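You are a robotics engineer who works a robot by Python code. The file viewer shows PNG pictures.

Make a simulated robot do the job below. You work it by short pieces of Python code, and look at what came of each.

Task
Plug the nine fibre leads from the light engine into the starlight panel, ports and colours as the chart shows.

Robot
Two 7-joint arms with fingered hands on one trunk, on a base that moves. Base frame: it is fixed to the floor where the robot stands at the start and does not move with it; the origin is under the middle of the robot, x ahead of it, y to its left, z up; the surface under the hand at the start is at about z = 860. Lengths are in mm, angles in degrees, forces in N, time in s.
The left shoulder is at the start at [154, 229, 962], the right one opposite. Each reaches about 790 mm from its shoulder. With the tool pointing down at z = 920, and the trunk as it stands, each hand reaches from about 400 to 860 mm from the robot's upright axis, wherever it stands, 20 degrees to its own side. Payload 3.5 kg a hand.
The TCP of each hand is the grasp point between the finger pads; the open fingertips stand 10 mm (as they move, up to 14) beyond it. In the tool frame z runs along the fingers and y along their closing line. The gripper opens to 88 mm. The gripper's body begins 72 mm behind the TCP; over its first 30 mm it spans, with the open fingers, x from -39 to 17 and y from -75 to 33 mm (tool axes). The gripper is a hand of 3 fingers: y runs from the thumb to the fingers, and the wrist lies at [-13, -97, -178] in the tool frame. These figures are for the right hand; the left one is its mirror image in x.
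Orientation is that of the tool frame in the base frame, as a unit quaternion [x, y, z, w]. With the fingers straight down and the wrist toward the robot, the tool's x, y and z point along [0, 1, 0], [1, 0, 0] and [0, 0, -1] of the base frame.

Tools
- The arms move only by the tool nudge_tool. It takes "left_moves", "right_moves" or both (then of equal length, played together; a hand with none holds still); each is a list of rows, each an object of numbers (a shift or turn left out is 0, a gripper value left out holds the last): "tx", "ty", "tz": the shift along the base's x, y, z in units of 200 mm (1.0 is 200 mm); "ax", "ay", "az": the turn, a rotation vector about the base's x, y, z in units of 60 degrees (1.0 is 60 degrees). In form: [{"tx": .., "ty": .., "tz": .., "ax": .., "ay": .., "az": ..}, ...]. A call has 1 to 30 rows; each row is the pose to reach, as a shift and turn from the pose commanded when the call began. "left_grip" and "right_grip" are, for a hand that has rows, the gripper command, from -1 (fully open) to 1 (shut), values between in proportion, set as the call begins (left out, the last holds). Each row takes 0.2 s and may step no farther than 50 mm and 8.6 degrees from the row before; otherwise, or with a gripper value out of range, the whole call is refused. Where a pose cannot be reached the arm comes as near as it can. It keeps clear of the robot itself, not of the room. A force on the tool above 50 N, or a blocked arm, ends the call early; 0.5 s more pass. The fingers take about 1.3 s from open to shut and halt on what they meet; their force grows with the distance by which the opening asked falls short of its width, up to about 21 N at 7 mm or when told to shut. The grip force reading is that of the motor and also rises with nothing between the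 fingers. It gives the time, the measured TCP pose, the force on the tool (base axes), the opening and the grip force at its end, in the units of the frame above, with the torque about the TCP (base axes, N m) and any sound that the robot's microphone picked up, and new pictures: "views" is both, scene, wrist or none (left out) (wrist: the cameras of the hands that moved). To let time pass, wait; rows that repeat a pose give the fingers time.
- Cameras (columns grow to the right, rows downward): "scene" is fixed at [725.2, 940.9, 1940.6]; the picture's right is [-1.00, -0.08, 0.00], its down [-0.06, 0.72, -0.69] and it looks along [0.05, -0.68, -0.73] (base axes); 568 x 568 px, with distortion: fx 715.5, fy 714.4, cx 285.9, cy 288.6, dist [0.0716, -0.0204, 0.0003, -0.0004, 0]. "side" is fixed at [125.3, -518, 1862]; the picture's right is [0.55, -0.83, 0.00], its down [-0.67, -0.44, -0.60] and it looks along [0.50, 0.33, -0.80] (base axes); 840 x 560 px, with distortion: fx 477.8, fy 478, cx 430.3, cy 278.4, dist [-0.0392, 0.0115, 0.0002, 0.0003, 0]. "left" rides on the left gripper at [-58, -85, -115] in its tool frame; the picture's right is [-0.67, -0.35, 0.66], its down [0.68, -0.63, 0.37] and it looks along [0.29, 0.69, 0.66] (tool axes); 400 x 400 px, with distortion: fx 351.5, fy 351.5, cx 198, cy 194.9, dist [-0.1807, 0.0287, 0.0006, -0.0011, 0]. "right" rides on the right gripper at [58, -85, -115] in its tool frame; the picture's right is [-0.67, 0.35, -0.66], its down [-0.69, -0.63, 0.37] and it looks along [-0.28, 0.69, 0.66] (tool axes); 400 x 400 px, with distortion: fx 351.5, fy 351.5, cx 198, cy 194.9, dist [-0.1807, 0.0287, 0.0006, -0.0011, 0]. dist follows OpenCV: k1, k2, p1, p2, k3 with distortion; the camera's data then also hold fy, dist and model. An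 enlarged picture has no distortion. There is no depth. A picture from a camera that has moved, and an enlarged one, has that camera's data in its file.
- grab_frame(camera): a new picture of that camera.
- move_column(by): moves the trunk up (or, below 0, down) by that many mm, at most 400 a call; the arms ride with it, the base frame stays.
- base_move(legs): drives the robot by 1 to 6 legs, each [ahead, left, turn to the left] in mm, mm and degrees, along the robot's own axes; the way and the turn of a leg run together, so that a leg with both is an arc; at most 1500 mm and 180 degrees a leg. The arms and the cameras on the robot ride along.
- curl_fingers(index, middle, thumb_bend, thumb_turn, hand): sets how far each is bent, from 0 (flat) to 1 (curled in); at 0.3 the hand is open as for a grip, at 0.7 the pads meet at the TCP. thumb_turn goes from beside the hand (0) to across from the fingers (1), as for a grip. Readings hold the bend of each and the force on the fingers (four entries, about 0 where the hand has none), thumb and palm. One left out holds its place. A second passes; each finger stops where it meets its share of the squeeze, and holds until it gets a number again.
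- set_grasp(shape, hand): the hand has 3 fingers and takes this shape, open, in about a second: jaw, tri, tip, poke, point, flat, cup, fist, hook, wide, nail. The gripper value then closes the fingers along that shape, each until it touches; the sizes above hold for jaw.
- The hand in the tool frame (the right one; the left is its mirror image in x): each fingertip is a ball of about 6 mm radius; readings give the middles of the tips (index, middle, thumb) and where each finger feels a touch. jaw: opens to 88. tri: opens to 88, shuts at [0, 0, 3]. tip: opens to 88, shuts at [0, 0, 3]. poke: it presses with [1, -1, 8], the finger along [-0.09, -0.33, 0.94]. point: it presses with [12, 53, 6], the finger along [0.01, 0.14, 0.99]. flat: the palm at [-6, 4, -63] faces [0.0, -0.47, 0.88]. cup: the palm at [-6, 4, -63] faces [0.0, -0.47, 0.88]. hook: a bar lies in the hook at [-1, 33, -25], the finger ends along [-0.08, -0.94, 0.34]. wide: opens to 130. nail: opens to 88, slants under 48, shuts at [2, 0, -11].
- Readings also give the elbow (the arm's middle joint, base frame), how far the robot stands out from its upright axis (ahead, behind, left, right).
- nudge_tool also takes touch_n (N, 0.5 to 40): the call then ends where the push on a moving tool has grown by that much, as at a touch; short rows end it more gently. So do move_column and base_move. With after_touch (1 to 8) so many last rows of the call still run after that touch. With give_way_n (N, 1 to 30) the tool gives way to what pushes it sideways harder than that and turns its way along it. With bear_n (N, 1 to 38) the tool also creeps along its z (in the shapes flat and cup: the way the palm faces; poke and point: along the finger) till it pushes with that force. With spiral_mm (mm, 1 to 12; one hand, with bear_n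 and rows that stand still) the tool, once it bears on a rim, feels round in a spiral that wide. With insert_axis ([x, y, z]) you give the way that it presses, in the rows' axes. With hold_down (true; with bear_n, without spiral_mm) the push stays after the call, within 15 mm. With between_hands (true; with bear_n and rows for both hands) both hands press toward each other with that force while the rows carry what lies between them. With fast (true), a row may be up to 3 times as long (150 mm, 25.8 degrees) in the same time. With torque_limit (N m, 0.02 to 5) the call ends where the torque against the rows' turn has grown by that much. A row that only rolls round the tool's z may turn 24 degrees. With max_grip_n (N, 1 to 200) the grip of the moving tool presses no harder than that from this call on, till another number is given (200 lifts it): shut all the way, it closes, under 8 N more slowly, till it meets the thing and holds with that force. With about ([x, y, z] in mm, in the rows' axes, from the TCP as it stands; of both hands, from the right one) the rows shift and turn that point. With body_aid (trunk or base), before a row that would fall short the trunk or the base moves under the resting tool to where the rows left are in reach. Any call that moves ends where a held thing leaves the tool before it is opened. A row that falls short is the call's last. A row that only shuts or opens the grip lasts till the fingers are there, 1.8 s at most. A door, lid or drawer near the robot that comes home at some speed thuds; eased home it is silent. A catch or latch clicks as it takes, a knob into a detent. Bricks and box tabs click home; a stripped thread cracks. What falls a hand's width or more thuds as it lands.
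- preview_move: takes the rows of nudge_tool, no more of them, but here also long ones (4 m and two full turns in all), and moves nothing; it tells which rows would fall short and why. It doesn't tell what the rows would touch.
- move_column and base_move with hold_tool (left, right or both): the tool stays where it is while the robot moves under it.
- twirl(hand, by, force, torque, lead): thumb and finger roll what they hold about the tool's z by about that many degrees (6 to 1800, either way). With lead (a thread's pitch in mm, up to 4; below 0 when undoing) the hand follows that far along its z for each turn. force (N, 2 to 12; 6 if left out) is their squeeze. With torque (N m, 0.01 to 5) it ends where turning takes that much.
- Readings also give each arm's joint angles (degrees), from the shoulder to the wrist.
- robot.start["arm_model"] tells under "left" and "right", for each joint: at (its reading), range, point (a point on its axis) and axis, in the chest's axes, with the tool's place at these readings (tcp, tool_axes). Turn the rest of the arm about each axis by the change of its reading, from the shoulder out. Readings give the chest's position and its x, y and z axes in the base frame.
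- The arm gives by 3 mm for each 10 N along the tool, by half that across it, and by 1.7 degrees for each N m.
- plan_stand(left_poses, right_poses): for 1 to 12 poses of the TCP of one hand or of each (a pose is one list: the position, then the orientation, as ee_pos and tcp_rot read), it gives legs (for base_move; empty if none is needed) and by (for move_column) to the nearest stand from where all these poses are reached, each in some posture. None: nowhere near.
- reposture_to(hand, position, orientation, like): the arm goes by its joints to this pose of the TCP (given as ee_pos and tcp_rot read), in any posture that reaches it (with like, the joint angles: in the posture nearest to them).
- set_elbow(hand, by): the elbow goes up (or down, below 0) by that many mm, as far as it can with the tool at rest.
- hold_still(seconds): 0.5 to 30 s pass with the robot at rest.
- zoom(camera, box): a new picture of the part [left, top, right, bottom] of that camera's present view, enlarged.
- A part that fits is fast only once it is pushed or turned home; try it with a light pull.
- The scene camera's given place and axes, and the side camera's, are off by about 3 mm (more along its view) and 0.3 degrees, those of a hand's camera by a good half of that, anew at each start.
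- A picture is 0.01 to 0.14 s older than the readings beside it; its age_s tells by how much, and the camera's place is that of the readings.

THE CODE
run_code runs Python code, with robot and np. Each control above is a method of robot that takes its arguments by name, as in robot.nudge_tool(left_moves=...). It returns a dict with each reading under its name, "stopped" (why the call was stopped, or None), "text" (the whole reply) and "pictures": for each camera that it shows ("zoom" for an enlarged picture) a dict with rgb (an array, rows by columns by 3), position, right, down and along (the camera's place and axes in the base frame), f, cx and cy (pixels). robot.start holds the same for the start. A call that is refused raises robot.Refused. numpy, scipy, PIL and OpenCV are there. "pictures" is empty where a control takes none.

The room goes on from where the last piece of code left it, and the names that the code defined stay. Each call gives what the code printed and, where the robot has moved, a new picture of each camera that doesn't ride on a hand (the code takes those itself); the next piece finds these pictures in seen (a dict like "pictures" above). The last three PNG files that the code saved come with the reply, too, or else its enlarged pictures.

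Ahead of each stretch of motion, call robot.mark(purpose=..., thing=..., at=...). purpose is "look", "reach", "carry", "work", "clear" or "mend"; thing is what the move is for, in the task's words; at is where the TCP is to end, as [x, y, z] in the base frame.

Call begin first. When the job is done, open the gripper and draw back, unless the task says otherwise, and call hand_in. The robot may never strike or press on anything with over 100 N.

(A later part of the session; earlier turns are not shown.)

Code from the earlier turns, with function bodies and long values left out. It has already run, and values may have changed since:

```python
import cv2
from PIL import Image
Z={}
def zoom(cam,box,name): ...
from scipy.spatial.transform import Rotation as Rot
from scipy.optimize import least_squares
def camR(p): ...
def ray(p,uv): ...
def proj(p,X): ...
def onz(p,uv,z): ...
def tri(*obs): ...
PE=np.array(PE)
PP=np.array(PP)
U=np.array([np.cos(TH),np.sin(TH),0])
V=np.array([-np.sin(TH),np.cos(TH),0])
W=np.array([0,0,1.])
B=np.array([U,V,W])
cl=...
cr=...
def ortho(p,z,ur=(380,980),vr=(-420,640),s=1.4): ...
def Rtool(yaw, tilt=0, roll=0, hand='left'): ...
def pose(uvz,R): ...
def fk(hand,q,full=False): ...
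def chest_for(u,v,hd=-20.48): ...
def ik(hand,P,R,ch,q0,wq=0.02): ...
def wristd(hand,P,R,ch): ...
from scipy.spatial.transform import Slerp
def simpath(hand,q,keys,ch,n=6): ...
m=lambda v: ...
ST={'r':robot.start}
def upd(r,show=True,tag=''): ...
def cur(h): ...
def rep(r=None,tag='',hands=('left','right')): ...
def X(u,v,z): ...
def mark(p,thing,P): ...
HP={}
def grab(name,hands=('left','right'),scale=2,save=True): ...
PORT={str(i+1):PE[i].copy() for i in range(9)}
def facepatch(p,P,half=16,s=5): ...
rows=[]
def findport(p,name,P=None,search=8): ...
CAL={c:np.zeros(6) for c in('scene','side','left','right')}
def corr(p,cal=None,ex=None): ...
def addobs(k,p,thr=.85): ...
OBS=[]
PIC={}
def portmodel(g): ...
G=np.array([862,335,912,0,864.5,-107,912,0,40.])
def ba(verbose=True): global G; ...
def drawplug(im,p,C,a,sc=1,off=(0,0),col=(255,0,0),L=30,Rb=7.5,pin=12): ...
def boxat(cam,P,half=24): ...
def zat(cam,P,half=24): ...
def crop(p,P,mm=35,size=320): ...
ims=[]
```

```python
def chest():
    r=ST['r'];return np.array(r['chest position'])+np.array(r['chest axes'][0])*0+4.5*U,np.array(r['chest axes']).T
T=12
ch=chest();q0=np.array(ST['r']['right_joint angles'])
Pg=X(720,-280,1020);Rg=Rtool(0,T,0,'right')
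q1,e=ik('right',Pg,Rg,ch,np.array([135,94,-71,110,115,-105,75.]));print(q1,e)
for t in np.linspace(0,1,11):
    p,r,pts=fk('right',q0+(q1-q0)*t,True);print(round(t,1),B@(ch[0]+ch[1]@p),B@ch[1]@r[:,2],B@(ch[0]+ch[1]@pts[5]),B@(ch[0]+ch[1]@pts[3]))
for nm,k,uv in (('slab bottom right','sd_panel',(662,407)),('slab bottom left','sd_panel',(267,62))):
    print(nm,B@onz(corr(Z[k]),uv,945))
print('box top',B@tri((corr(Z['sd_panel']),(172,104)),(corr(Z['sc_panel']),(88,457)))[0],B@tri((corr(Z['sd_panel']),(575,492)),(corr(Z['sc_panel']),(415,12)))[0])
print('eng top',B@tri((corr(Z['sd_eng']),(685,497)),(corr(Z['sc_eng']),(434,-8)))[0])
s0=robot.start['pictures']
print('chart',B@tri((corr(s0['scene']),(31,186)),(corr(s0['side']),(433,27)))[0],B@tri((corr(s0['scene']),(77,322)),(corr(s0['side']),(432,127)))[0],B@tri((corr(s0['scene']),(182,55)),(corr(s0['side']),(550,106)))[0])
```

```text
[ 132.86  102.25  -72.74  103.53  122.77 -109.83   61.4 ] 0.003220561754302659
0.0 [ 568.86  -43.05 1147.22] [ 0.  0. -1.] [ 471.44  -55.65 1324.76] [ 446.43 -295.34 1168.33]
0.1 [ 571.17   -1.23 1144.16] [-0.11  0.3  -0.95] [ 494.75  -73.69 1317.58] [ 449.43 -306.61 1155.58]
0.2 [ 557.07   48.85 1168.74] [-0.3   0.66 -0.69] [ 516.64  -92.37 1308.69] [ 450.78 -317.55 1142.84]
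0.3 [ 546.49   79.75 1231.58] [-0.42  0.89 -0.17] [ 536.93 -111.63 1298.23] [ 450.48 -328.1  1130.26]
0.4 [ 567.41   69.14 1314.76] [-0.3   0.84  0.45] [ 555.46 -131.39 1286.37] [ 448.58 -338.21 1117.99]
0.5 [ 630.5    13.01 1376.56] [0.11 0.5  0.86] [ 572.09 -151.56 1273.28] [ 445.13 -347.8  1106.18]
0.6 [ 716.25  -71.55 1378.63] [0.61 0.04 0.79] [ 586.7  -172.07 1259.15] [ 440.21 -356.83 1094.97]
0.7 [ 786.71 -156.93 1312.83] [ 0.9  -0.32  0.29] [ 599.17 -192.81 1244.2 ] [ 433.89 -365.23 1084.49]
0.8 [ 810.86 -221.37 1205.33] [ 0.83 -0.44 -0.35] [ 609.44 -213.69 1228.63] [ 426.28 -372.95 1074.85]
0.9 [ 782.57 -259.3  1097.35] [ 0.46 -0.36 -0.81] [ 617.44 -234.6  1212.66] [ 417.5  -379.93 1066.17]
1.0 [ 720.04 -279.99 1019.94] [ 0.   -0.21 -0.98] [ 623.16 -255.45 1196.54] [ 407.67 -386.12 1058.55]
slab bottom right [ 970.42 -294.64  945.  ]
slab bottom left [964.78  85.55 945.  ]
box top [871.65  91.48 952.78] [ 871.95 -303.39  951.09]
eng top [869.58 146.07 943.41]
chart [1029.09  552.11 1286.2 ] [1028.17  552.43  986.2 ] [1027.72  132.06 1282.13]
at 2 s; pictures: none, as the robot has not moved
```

```python
def dense(h,wps,rad=25):
    P0,R0=cur(h);Ps=[P0]+[np.array(w[0],float) for w in wps];Rs=[R0]
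    for w in wps: Rs.append(Rs[-1] if w[1] is None else w[1])
    Y=[np.r_[p,Rot.from_matrix(r@R0.T).as_rotvec(degrees=True)] for p,r in zip(Ps,Rs)]
    def ln(a,b): return max(np.linalg.norm((a-b)[:3]),5.6*np.linalg.norm((a-b)[3:]),1e-6)
    out=[Y[0]]
    def seg(b):
        a=out[-1];n=int(ln(a,b)/1.0)+1
        out.extend(a+(b-a)*t for t in np.linspace(0,1,n+1)[1:])
    for i in range(1,len(Y)-1):
        r=wps[i-1][2] if len(wps[i-1])>2 else rad
        a=Y[i]+(Y[i-1]-Y[i])*min(.5,r/ln(Y[i],Y[i-1]));b=Y[i]+(Y[i+1]-Y[i])*min(.5,r/ln(Y[i],Y[i+1]))
        seg(a)
        out.extend((1-t)**2*a+2*t*(1-t)*Y[i]+t*t*b for t in np.linspace(0,1,30)[1:])
    seg(Y[-1]);Y=np.array(out);Y[:,:3]-=P0
    d=np.diff(Y,axis=0);s=np.r_[0,np.cumsum(np.maximum(np.maximum(np.linalg.norm(d[:,:3],axis=1),5.6*np.linalg.norm(d[:,3:],axis=1)),1e-9))]
    return Y,s
def mkrows(paths,step=36,rad=25,hold=0,nmin=2):
    D={h:dense(h,w,rad) for h,w in paths.items()}
    Lm=max(s[-1] for _,s in D.values())
    n=max(nmin,int(np.ceil(Lm/step))+1)
    w=np.ones(n)
    if n>=6: w[0]=w[-1]=.35;w[1]=w[-2]=.75
    elif n>=3: w[0]=w[-1]=.55
    while Lm*w.max()/w.sum()>min(step*1.15,47): w=np.insert(w,len(w)//2,1.)
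    fr=np.cumsum(w)/w.sum();rows={}
    for h,(Y,s) in D.items():
        y=np.array([np.interp(fr*s[-1],s,Y[:,k]) for k in range(6)]).T
        rr=[dict(zip(('tx','ty','tz','ax','ay','az'),map(float,np.r_[v[:3]/200,v[3:]/60]))) for v in y]
        rows[h+'_moves']=rr+[rr[-1]]*hold
    return rows
def gcmd(w): return float(np.clip(1-2*w/88,-1,1))
def go(paths,grip=None,step=36,rad=25,hold=0,nmin=2,tag='',show=True,**kw):
    rows=mkrows(paths,step,rad,hold,nmin)
    if grip is not None:
        for h in paths: rows[h+'_grip']=grip[h] if isinstance(grip,dict) else grip
    r=robot.nudge_tool(**rows,**kw);upd(r,False)
    if show:
        rep(r,tag,hands=list(paths))
        extra=[l for l in r['text'].split('\n') if l.split(':')[0] not in r]
        if extra: print('   ',extra)
    return r
def prev(paths,**kw): print(robot.preview_move(**mkrows(paths,**kw))['text'])
PL={'W2':{'left':X(818,476,867),'right':X(811.6,-306.5,867)}}
RLp=Rtool(0,T,0,'left');RRp=Rtool(0,T,0,'right')
tl=X(806,471,925)
mark('reach','white fibre lead, engine-end plug',tl)
go({'left':[(X(785,455,1000),RLp,70),(tl,RLp)]},grip=gcmd(24),tag='L hover')
print(ST['r']['left_fingertips'],ST['r']['left_joint angles'])
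mark('reach','white fibre lead, panel-end plug',Pg)
r=upd(robot.reposture_to(hand='right',position=list(map(float,Pg)),orientation=list(map(float,Rot.from_matrix(Rg).as_quat())),like=list(map(float,q1))))
print(r['right_joint angles'],r['chest position'])
grab('s2')
```

```text
[L hover] t=5.5 stopped=None
   l uvz [802.74 471.57 926.8 ] F [ 0.13 -0.06 -0.3 ] w 25.2 gf 0.1 ff [0.0, 0.0, 0.0, 0.2, 0.0, 0.0]
[[-4.3, 17.9, 3.1], [8.5, 18.6, 2.7], [-0.7, -19.5, 2.1]] [110.9, 90.1, -63.1, 100.3, 105.4, -97.4, 63.8]
[] t=11.5 stopped=None
   l uvz [803.53 471.76 926.6 ] F [ 0.39 -0.18  0.  ] w 25.2 gf 0.0 ff [0.0, 0.0, 0.0, 0.0, 0.0, 0.0]
   r uvz [ 720.09 -280.59 1019.7 ] F [ 0.33 -0.3  -0.1 ] w 87.8 gf 0.0 ff [0.0, 0.1, 0.1, 0.1, 0.1, 0.0]
[134.3, 102.4, -73.6, 103.5, 123.2, -110.2, 61.4] [288.9, 17.3, 947.4]
at 12 s; pictures: scene, side, s2.png
```

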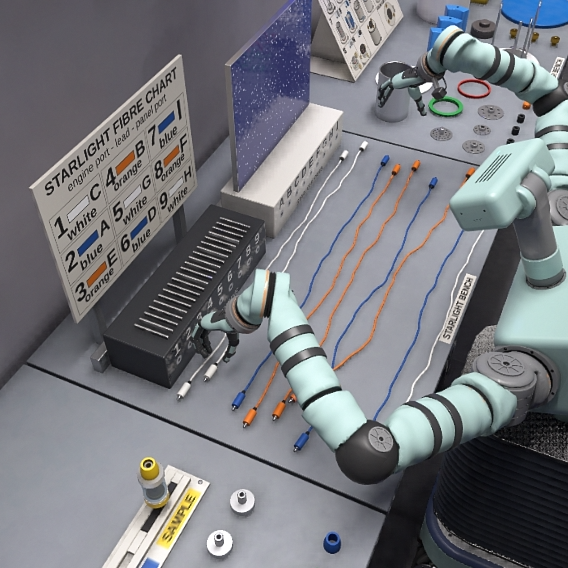

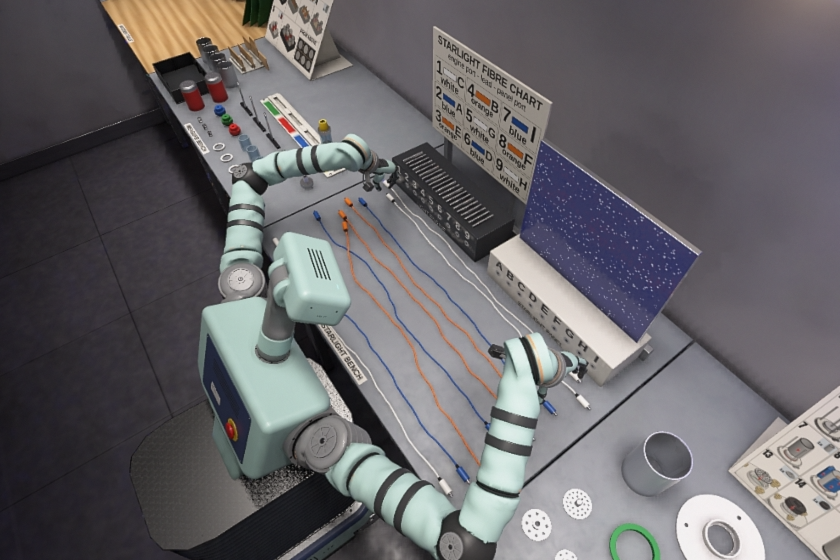

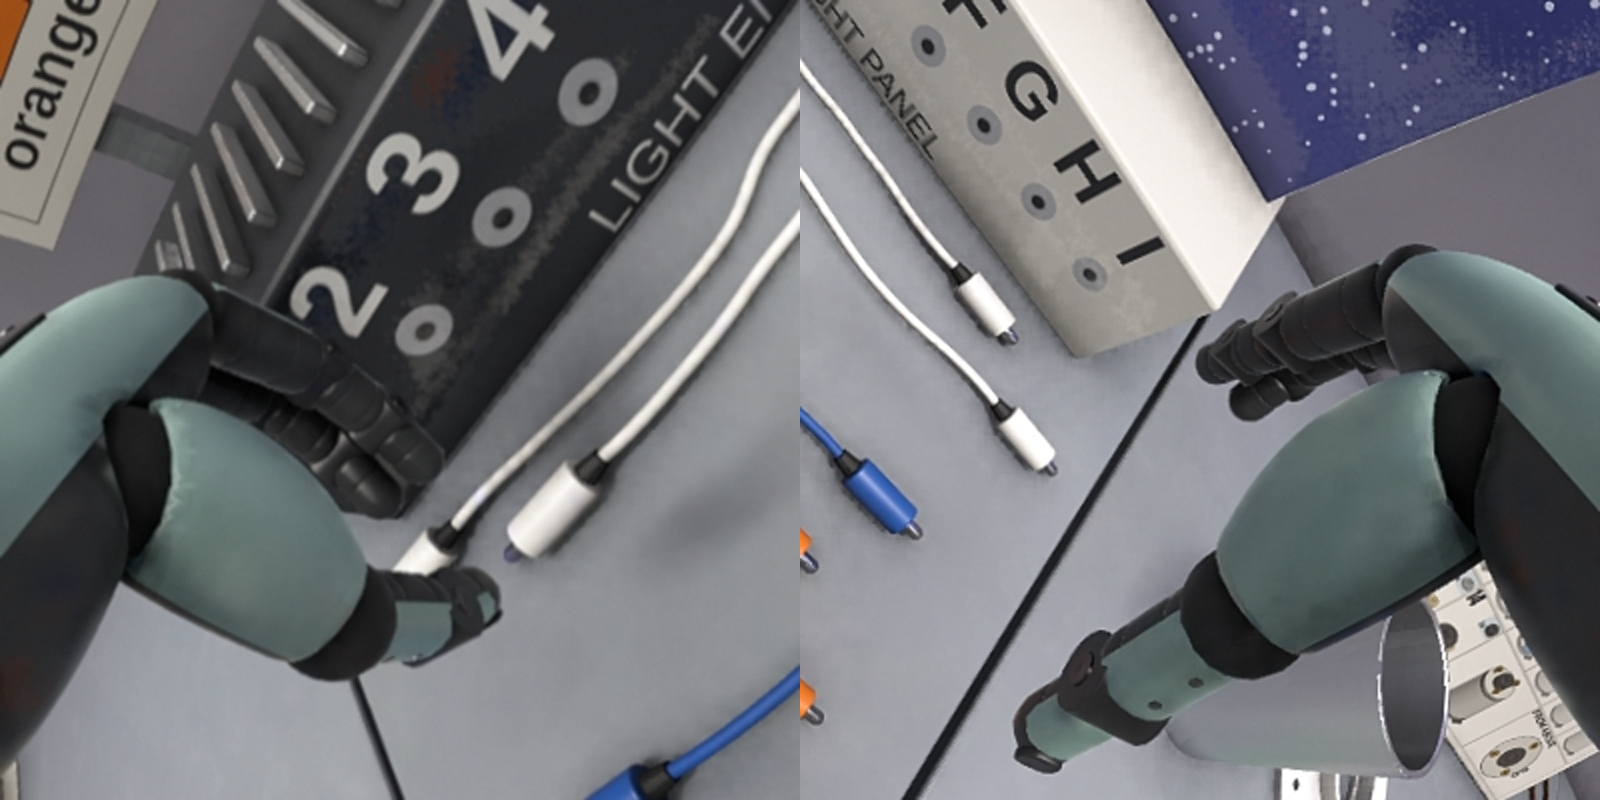

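```python
from scipy.ndimage import map_coordinates, gaussian_filter
from scipy.optimize import minimize
for k in('s2_l','s2_r'):print(k,addobs(k,HP[k]))
ba()
LB,RB,LP,RP=28.,6.5,10.,2.5
def frame(p,C,a):
    e=p['position']-C;e=e-a*(e@a);d=np.linalg.norm(e);e/=d;return e,np.cross(a,e),d
def silh(p,C,a):
    e,n,d=frame(p,C,a);P=[];Q=[]
    for r,ss in((RB,np.linspace(-12,12,11)),(RP,LB/2+np.linspace(4,7.5,3))):
        c=r/d
        for sg in(1,-1):
            m=c*e+sg*np.sqrt(1-c*c)*n
            for s in ss: P.append(C+a*s+r*m);Q.append(m)
    for sg in(1,-1):
        face=((p['position']-(C+sg*a*LB/2))@(sg*a))>0
        for t in np.radians([-65,-50,-35,35,50,65] if face else [-65,-45,-25,-8,8,25,45,65]):
            m=(-e if face else e)*np.cos(t)+n*np.sin(t)
            Pt=C+sg*a*(LB/2-.15)+(RB-.15)*m;tg=np.cross(a,m);vw=Pt-p['position'];nn=np.cross(tg,vw);nn/=np.linalg.norm(nn)
            if nn@(Pt-C)<0: nn=-nn
            P.append(Pt);Q.append(nn)
    return np.array(P),np.array(Q)
def escore(p,C,a,w):
    P,Q=silh(p,C,a);n=len(P)
    q=proj(p,np.r_[P-Q*w,P+Q*w]);im=p['_f']
    v=np.array([map_coordinates(im[...,c],[q[:,1],q[:,0]],order=1,mode='nearest') for c in range(3)]).T
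    return np.mean(np.sqrt(np.sum((v[:n]-v[n:])**2,1)+25)**.7)
def prep(p):
    p=corr(p);p['_f']=gaussian_filter(p['rgb'].astype(np.float32),(.6,.6,0));return p
def axis(yaw,pitch=0):
    y,pt=np.radians([yaw,pitch]);return np.cos(pt)*(np.cos(y)*U+np.sin(y)*V)+np.sin(pt)*W
def fitplug(pics,C0,yaw,pitch=0,flat=True,ws=(2.5,1.2,.6),prior=0.02):
    ps=[prep(p) for p in pics]
    x=np.zeros(3 if flat else 5)
    def un(x):
        if flat: return C0+x[0]*U+x[1]*V,yaw+3*x[2],pitch
        return C0+x[0]*U+x[1]*V+x[3]*W,yaw+3*x[2],pitch+3*x[4]
    for w in ws:
        f=lambda x:-sum(escore(p,un(x)[0],axis(*un(x)[1:]),w) for p in ps)+prior*x@x
        x=minimize(f,x,method='Nelder-Mead',options=dict(initial_simplex=np.vstack([x,x+np.eye(len(x))*w*.8]),xatol=.03,fatol=.002)).x
    return un(x)
def overlay(pics,C,a,size=300,mm=32,extra=None):
    out=[]
    for p in pics:
        p=corr(p);im,sc,off=crop(p,C,mm,size);drawplug(im,p,C,a,sc,off,L=LB,Rb=RB,pin=LP)
        if extra is not None:
            for q in proj(p,extra): cv2.drawMarker(im,tuple(np.round((q-off+.5)*sc-.5).astype(int).tolist()),(0,255,0),0,9,1)
        out.append(im)
    return np.hstack(out)
rows=[]
for h,k,yaw,fx in(('left','s2_l',90,('sc_pl1','sd_plL')),('right','s2_r',-90,('sc_plR1','sd_plR1'))):
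    pics=[HP[k]]+[Z[f] for f in fx]
    C0=PL['W2'][h].copy();C0[2]=866.5
    for sub in ([pics[0]],pics[1:2],pics[2:]):
        C,y,pt=fitplug(sub,C0,yaw);print(h,B@C,round(y,1))
    C,y,pt=fitplug(pics,C0,yaw,flat=False);print(h,'all',B@C,y,pt)
    rows.append(overlay(pics,C,axis(y,pt)))
Image.fromarray(np.vstack(rows)).save('pl.png')
```

```text
s2_l ['2', '3', '4']
s2_r ['F', 'G', 'H', 'I']
G [ 867.54  338.33  905.1     0.06  870.38 -106.05  905.03    0.1    39.99] sd [1.5  1.18 1.47 0.1  1.48 1.17 1.47 0.1  0.04] rms 0.29151028661193584
{'scene': array([-1.47,  1.11, -3.32,  0.15,  0.19, -0.1 ]), 'side': array([ 0.13, -0.29,  0.46,  0.06, -0.09,  0.07]), 'left': array([-0.14,  0.13, -3.09, -0.03, -0.12, -0.05]), 'right': array([-0.93,  0.81, -0.05,  0.13,  0.09,  0.07])}
left [819.1  476.57 866.5 ] 89.9
left [818.26 475.63 866.5 ] 91.0
left [818.85 477.   866.5 ] 89.9
left all [818.14 475.83 867.55] 90.29826642961214 1.0513545935486273
right [ 813.3  -307.31  866.5 ] -91.6
right [ 812.44 -307.3   866.5 ] -89.0
right [ 812.48 -305.68  866.5 ] -90.7
right all [ 811.52 -305.88  868.63] -88.30835482241713 -4.834544224599396
at 12 s; pictures: pl.png
```

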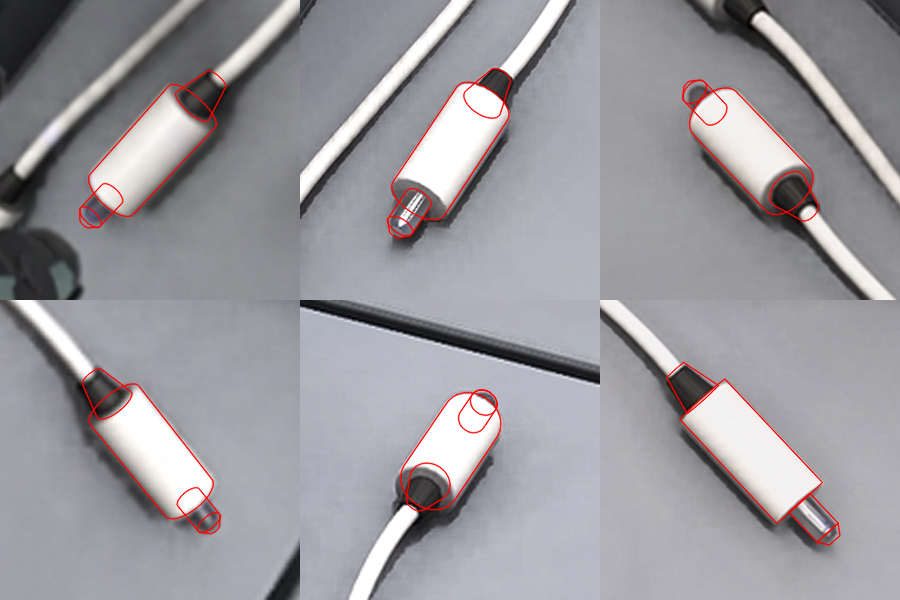

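```python
P,R=cur('left')
p=zat('scene',P+35*W,45);pc=corr(p)
# resample on the tool's plane x=+10 (middle finger side faces the camera)
s=5;ys=np.arange(80,-80,-1/s);zs=np.arange(-120,20,1/s)
yy,zz=np.meshgrid(ys,zs);xx=10+np.clip(-zz,0,80)*0.06
Xs=P+xx[...,None]*R[:,0]+yy[...,None]*R[:,1]+zz[...,None]*R[:,2]
q=proj(pc,Xs.reshape(-1,3)).reshape(*yy.shape,2).astype(np.float32)
im=cv2.remap(p['rgb'],q[...,0],q[...,1],cv2.INTER_CUBIC)
im=np.clip(255*(im/255.)**.6,0,255).astype(np.uint8)
for y in range(-60,80,20): cv2.line(im,(int((80-y)*s),0),(int((80-y)*s),699),(255,255,0),1);cv2.putText(im,str(y),(int((80-y)*s)+2,12),0,.45,(255,255,0),1)
for z in range(-100,20,20): cv2.line(im,(0,int((z+120)*s)),(30,int((z+120)*s)),(255,255,0),1);cv2.putText(im,str(z),(32,int((z+120)*s)),0,.45,(255,255,0),1)
for t in ST['r']['left_fingertips']: cv2.circle(im,(int((80-t[1])*s),int((t[2]+120)*s)),30,(255,0,0),1)
Image.fromarray(im).save('fing.png')
```

```text
at 12 s; pictures: fing.png
```

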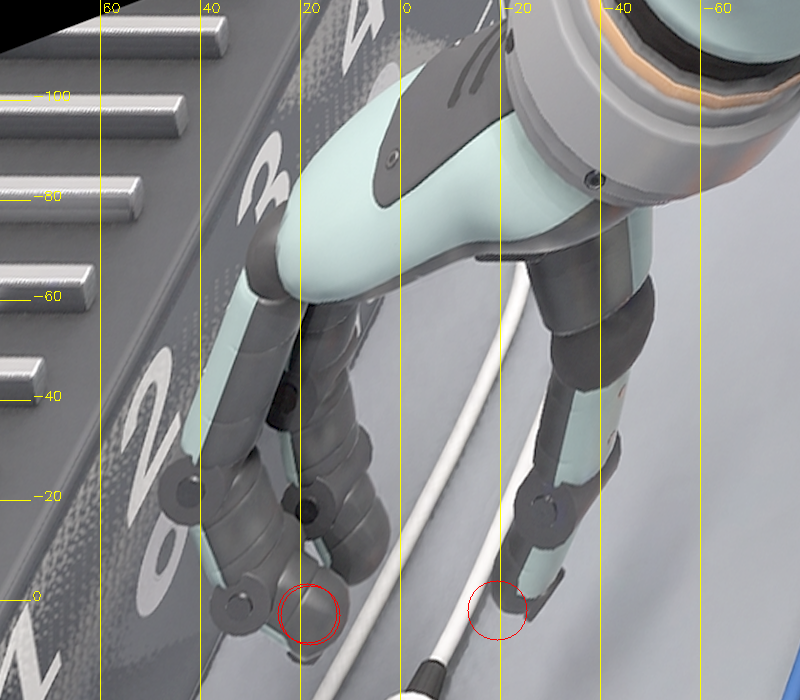

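```python
ZG=871.
def grasp_pose(h,C,yaw,back=0,roll=0,off=5.):
    y0=yaw-(90 if h=='left' else -90)
    R=Rtool(y0,T,roll,h);a=axis(yaw)
    P=C-off*a-back*Rtool(y0,0,0,h)[:,1];P=P.copy();P[2]=ZG
    return P,R
print(B@Rtool(0,T,10,'left')[:,1],B@Rtool(0,T,10,'left')[:,2])
GP={'left':grasp_pose('left',X(818.2,476,867.5),90,back=2.0,roll=2),'right':grasp_pose('right',X(812,-306.4,867.3),-90)}
mark('reach','white fibre lead, both plugs',GP['right'][0])
go({'left':[(GP['left'][0]+17*W,GP['left'][1])],'right':[(GP['right'][0]+70*W-15*U,GP['right'][1],50),(GP['right'][0]+17*W,None)]},grip=gcmd(23),tag='hover')
for h in GP: print(B@GP[h][0],ST['r'][h+'_fingertips'],Rot.from_matrix(cur(h)[1]@GP[h][1].T).as_rotvec(degrees=True))
grab('s3')
```

```text
[ 0.98 -0.   -0.17] [-0.17  0.21 -0.96]
[hover] t=13.8 stopped=None
   l uvz [817.06 470.4  887.  ] F [0.59 0.43 0.1 ] w 23.2 gf 0.2 ff [0.0, 0.0, 0.0, 0.1, 0.1, 0.0]
   r uvz [ 811.47 -299.19  887.8 ] F [0.93 0.67 0.6 ] w 24.1 gf 0.0 ff [0.1, 0.0, 0.0, 0.0, 0.0, 0.1]
[816.2 471.  871. ] [[-4.3, 17.9, 3.1], [8.5, 18.6, 2.7], [-0.1, -18.0, 3.3]] [-0.23  0.01 -0.37]
[ 812.  -301.4  871. ] [[4.8, 16.4, 2.7], [-9.4, 18.4, 2.9], [0.0, -18.0, 2.8]] [-0.14 -0.06  0.17]
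at 14 s; pictures: scene, side, s3.png
```

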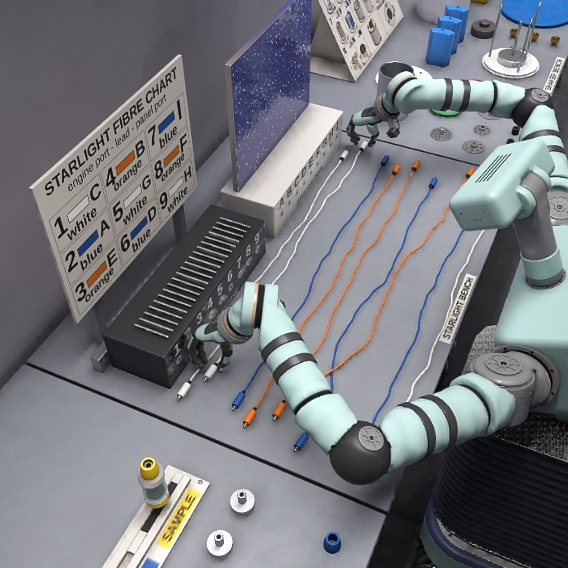

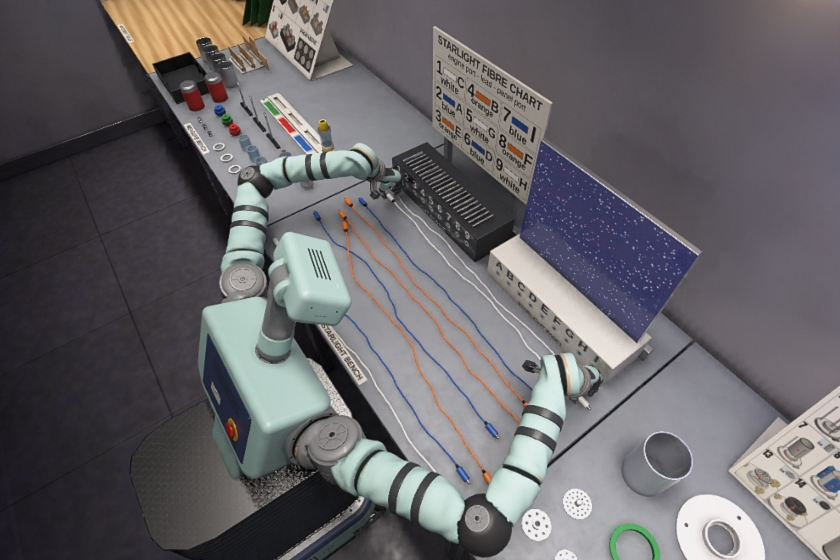

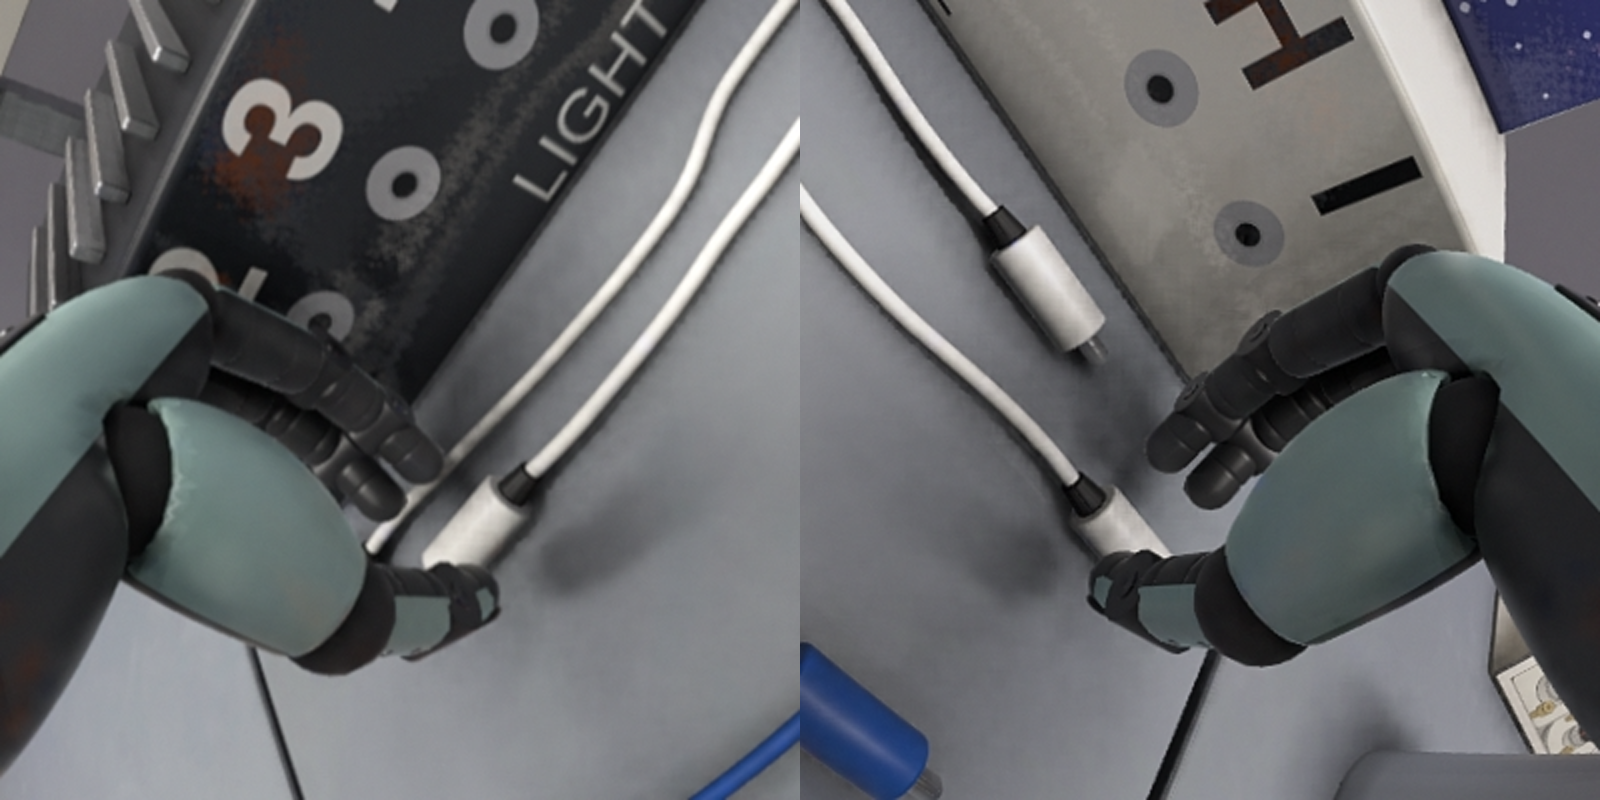

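```python
for k in('s3_l','s3_r'):print(k,addobs(k,HP[k],.9))
mark('reach','white fibre lead, both plugs',GP['right'][0])
r=go({h:[(GP[h][0]-1.0*W,GP[h][1])] for h in GP},step=7,hold=2,touch_n=3,tag='down')
for h in GP: print(r[h+'_fingertips'],[ (B@(cur(h)[0]+cur(h)[1]@np.array(t))).round(1).tolist() for t in r[h+'_fingertips']])
grab('s4')
```

```text
s3_l ['3']
s3_r ['H', 'I']
[down] t=15.9 stopped=stopped in row 6 (left hand): the force on the tool changed by as much as was asked; the commanded pose now lies on the row's line, as far along as the tool got
   l uvz [816.19 470.72 871.3 ] F [0.1  1.74 1.8 ] w 22.3 gf 0.1 ff [2.6, 0.1, 0.0, 0.1, 0.0, 0.0]
   r uvz [ 812.05 -303.03  871.  ] F [ 0.46 -0.36  3.1 ] w 24.0 gf 0.1 ff [2.5, 0.1, 0.1, 0.1, 0.0, 0.0]
[[-5.4, 16.3, 3.2], [8.5, 18.6, 2.7], [-0.1, -18.0, 3.3]] [[832.3, 466.1, 866.5], [834.8, 479.6, 869.8], [798.1, 471.3, 868.6]]
[[4.8, 16.4, 2.7], [-9.4, 18.4, 2.9], [0.0, -18.0, 2.8]] [[828.5, -299.0, 867.4], [830.4, -313.0, 870.2], [794.1, -303.5, 868.2]]
at 16 s; pictures: scene, side, s4.png
```

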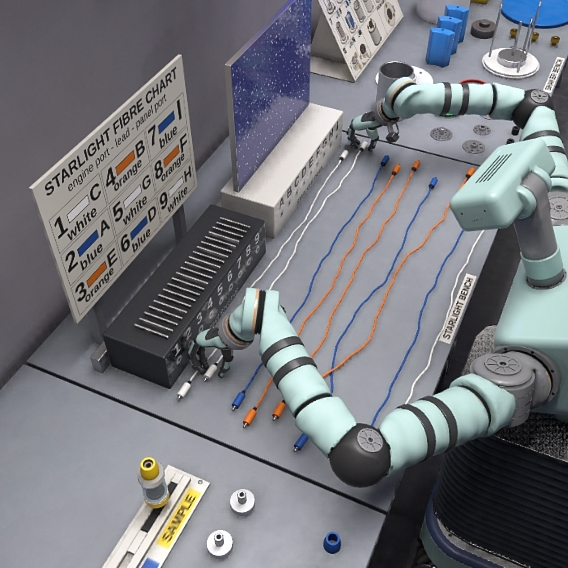

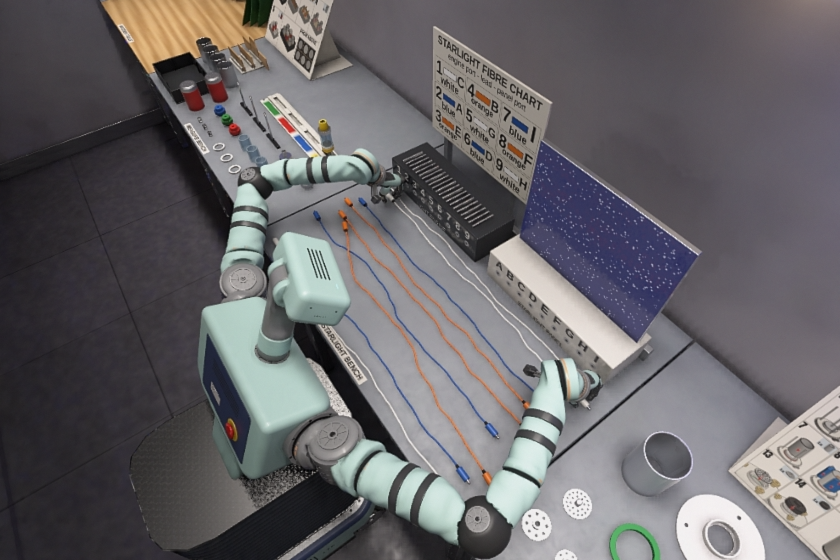

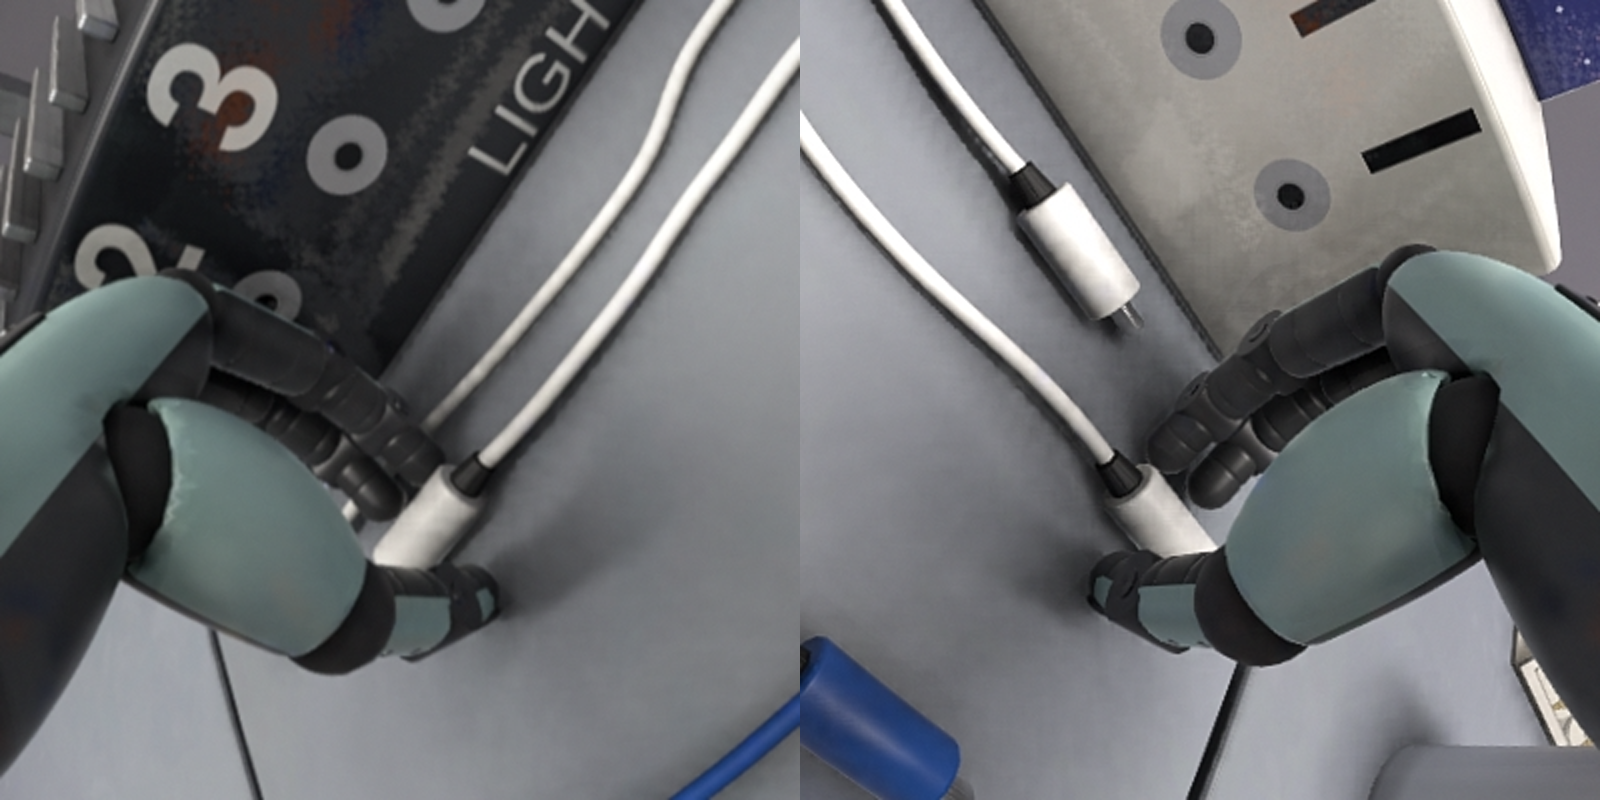

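```python
mark('reach','white fibre lead, both plugs',GP['right'][0])
r=go({'left':[(cur('left')[0]+.3*W,None)],'right':[(cur('right')[0]+.4*W+1.5*V,None)]},grip=1.0,nmin=2,hold=3,max_grip_n=18,tag='close')
def tips(h): return np.array([B@(cur(h)[0]+cur(h)[1]@np.array(t)) for t in ST['r'][h+'_fingertips']])
for h in GP: print(r[h+'_fingertips'],tips(h).round(1).tolist())
grab('s5')
```

```text
[close] t=17.8 stopped=None
   l uvz [815.84 470.8  871.5 ] F [-0.54  0.01  2.  ] w 7.2 gf 17.7 ff [12.8, 4.8, 0.0, 0.0, 17.4, 0.0]
   r uvz [ 812.57 -302.41  871.8 ] F [ 0.45 -1.22  2.3 ] w 8.2 gf 17.7 ff [10.1, 6.4, 0.0, 0.0, 16.6, 0.0]
[[-5.1, 10.2, 3.6], [10.1, 11.1, 2.9], [0.4, -9.1, 2.0]] [[825.9, 466.6, 866.5], [826.9, 481.3, 870.4], [806.7, 471.6, 869.9]]
[[5.6, 9.6, 3.2], [-9.6, 8.4, 4.2], [-0.9, -10.6, 1.5]] [[822.2, -297.7, 867.5], [820.9, -312.7, 869.7], [802.0, -303.5, 870.5]]
at 18 s; pictures: scene, side, s5.png
```

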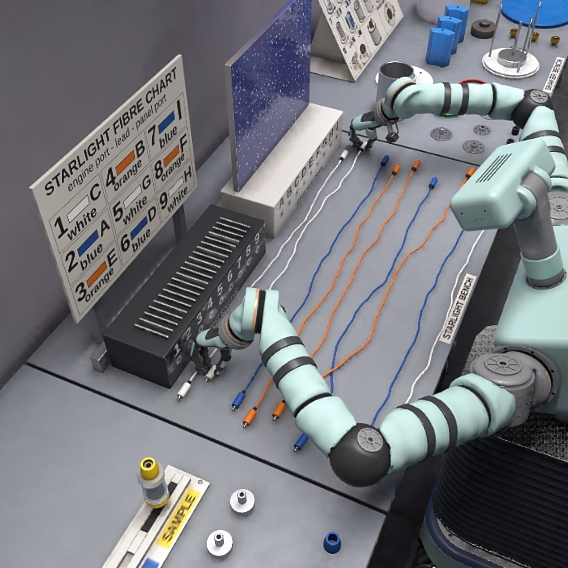

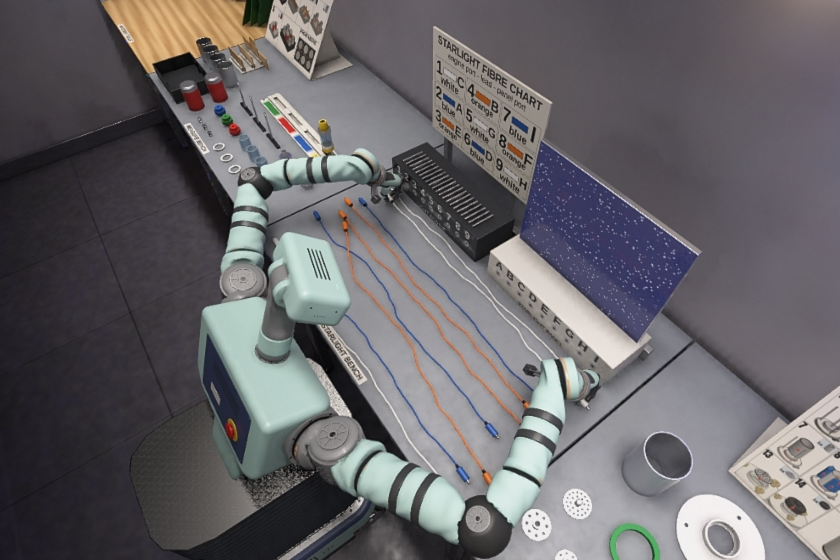

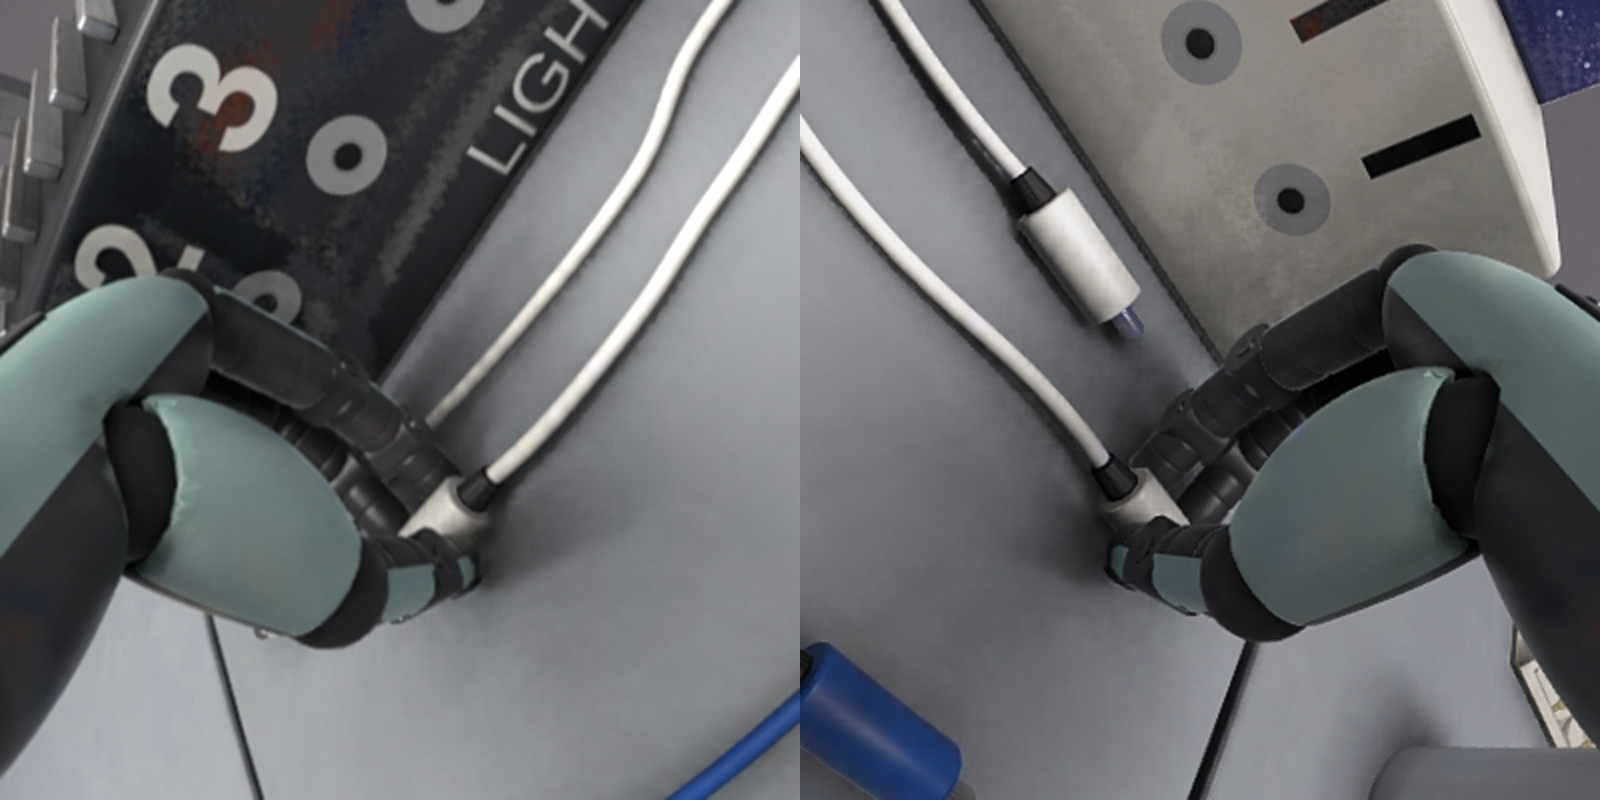

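```python
print(r['text'])
rows=[];VIEW={}
for h,yaw in(('left',90),('right',-90)):
    C=cur(h)[0]+5*axis(yaw);C[2]=867.3
    pics=[zat('scene',C,30),zat('side',C,30),HP['s5_'+h[0]]];VIEW[h]=pics
    rows.append(overlay(pics,C,axis(yaw),size=420,mm=30,extra=tips(h)@B))
Image.fromarray(np.vstack(rows)).save('pl.png')
```

```text
time: 17.8
left_ee_pos: [929.0, 155.6, 871.5]
left_tcp_rot: [0.818, 0.565, 0.078, -0.075]
left_ft_force: [-0.5, 0.2, 2.0]
left_mean force: [0.0, 0.41, 2.23]
left_torque: [0.01, 0.01, 0.01]
left_grip_width: 7.2
left_grip_force: 17.7
left_shape: jaw
left_bend: [0.66, 0.66, 0.67, 1.0]
left_finger forces: [12.8, 4.8, 0.0, 0.0, 17.4, 0.0]
left_fingertips: [[-5.1, 10.2, 3.6], [10.1, 11.1, 2.9], [0.4, -9.1, 2.0]]
left_touch: [[-6.3, 6.6, 4.7], [9.9, 7.9, 3.5], [-1.0, -5.6, 3.5]]
left_joint angles: [104.8, 87.9, -64.5, 99.7, 99.7, -91.3, 62.9]
left_elbow: [659.4, 394.3, 1009.3]
right_ee_pos: [655.4, -567.6, 871.8]
right_tcp_rot: [0.819, 0.564, -0.086, 0.06]
right_ft_force: [0.0, -1.3, 2.3]
right_mean force: [-0.55, -0.94, 2.07]
right_torque: [-0.04, 0.02, 0.01]
right_grip_width: 8.2
right_grip_force: 17.7
right_shape: jaw
right_bend: [0.67, 0.67, 0.66, 1.0]
right_finger forces: [10.1, 6.4, 0.0, 0.0, 16.6, 0.0]
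right_fingertips: [[5.6, 9.6, 3.2], [-9.6, 8.4, 4.2], [-0.9, -10.6, 1.5]]
right_touch: [[6.1, 5.5, 2.8], [-8.4, 6.5, 4.5], [0.2, -6.9, 2.9]]
right_joint angles: [112.3, 95.7, -78.3, 97.0, 98.9, -77.4, 50.6]
right_elbow: [283.2, -513.1, 1023.4]
left joints allow a turn about the tool's z of: [100.0, -80.0]
right joints allow a turn about the tool's z of: [90.0, -90.0]
trunk travel left (down, up): [-50.0, 405.0]
robot x, y, heading: [195.9, 51.4, -20.9]
stands out: [697.0, 247.0, 552.0, 568.0]
chest position: [288.5, 17.3, 947.5]
chest axes: [[0.8497, -0.3202, -0.4189], [0.3528, 0.9357, 0.0002], [0.3919, -0.148, 0.908]]
at 18 s; pictures: pl.png
```

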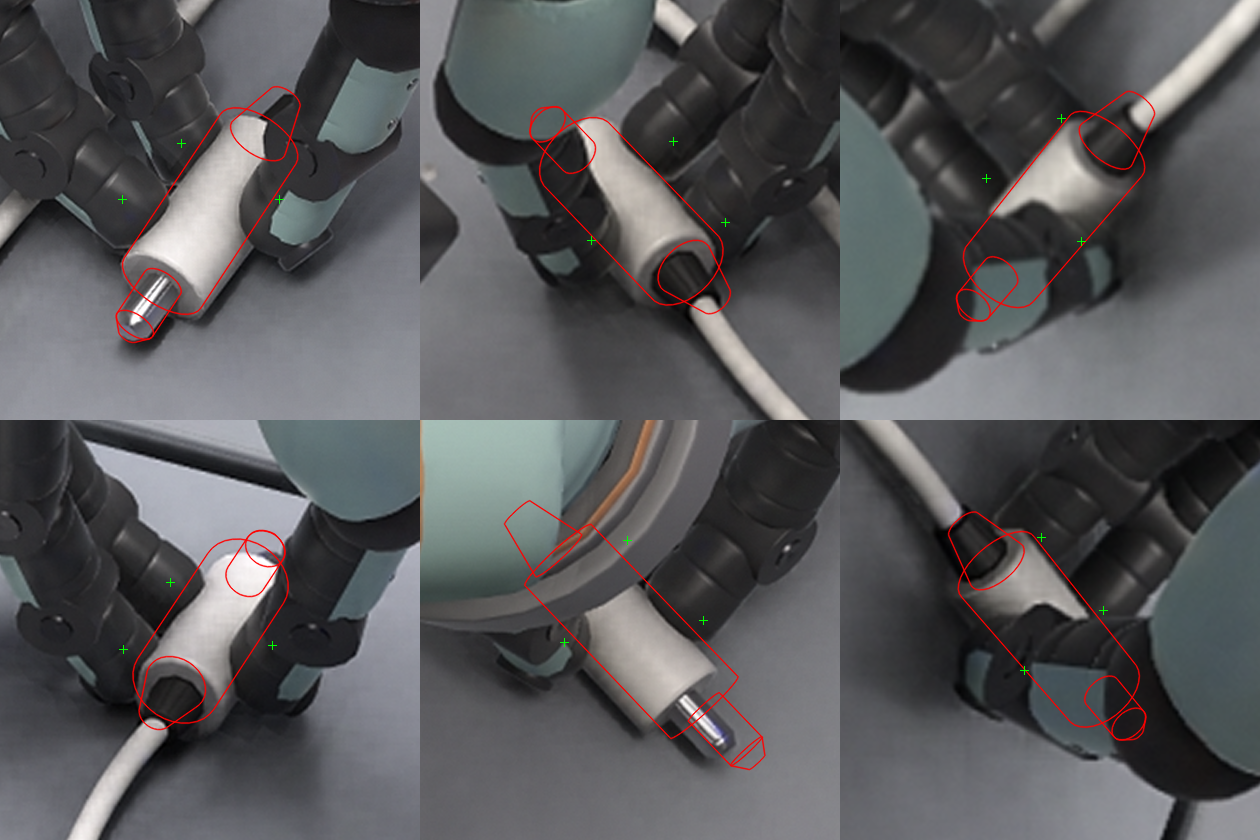

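```python
INH={}
for h,yaw in(('left',90),('right',-90)):
    C=cur(h)[0]+4.5*axis(yaw);C[2]=867.3
    C,y,pt=fitplug(VIEW[h],C,yaw,flat=False,ws=(1.5,.8),prior=.1)
    P,R=cur(h);INH[h]=(R.T@(C-P),R.T@axis(y,pt));print(h,B@C,y,pt,INH[h])
ROLL=10
def Rins(h,roll=None,ax=None):
    R=Rtool(-90 if h=='left' else 90,T,ROLL if roll is None else roll,h)
    if ax is not None:
        a=R@ax;n=np.cross(a,U);R=Rot.from_rotvec(n/max(np.linalg.norm(n),1e-9)*np.arcsin(np.linalg.norm(n))).as_matrix()@R
    return R
def ins_pose(h,port,gap,roll=None,align=True):
    c,a=INH[h];R=Rins(h,roll,a if align else None)
    return PORT[port]-gap*U-R@(c+a*(LB/2+LP)),R
def carry_paths(ports,gap=14,lift=22,zc=935,ub=790):
    out={}
    for h,port in ports.items():
        P,R=cur(h);Pt,Rt=ins_pose(h,port,gap,align=False);b=B@P;bt=B@Pt
        sl=Slerp([0,1],Rot.from_matrix([R,Rt]))
        out[h]=[(P+lift*W-3*U,R,12),(X(min(ub,b[0]*.45+bt[0]*.55-10),b[1]*.45+bt[1]*.55,zc),sl(.55).as_matrix(),120),(Pt-18*U+3*W,Rt,20),(Pt,Rt)]
    return out
paths=carry_paths({'left':'5','right':'G'})
prev(paths,step=32)
```

```text
left [814.97 476.31 867.47] 89.1174024204863 -1.1875819004740817 (array([ 4.52, -0.74,  5.14]), array([0.97, 0.02, 0.23]))
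right [ 810.26 -304.34  868.32] -86.50222861192132 -6.857169927351265 (array([-1.18, -2.3 ,  3.8 ]), array([-0.94,  0.07,  0.32]))
every row is in reach
left fingertips at the last pose, as now bent (base frame): [[882.0, 20.0, 903.0], [896.0, 13.0, 907.0], [894.0, 36.0, 909.0]]
right fingertips at the last pose, as now bent (base frame): [[712.0, -453.0, 905.0], [726.0, -458.0, 908.0], [710.0, -474.0, 911.0]]
at 18 s; pictures: scene, side
```

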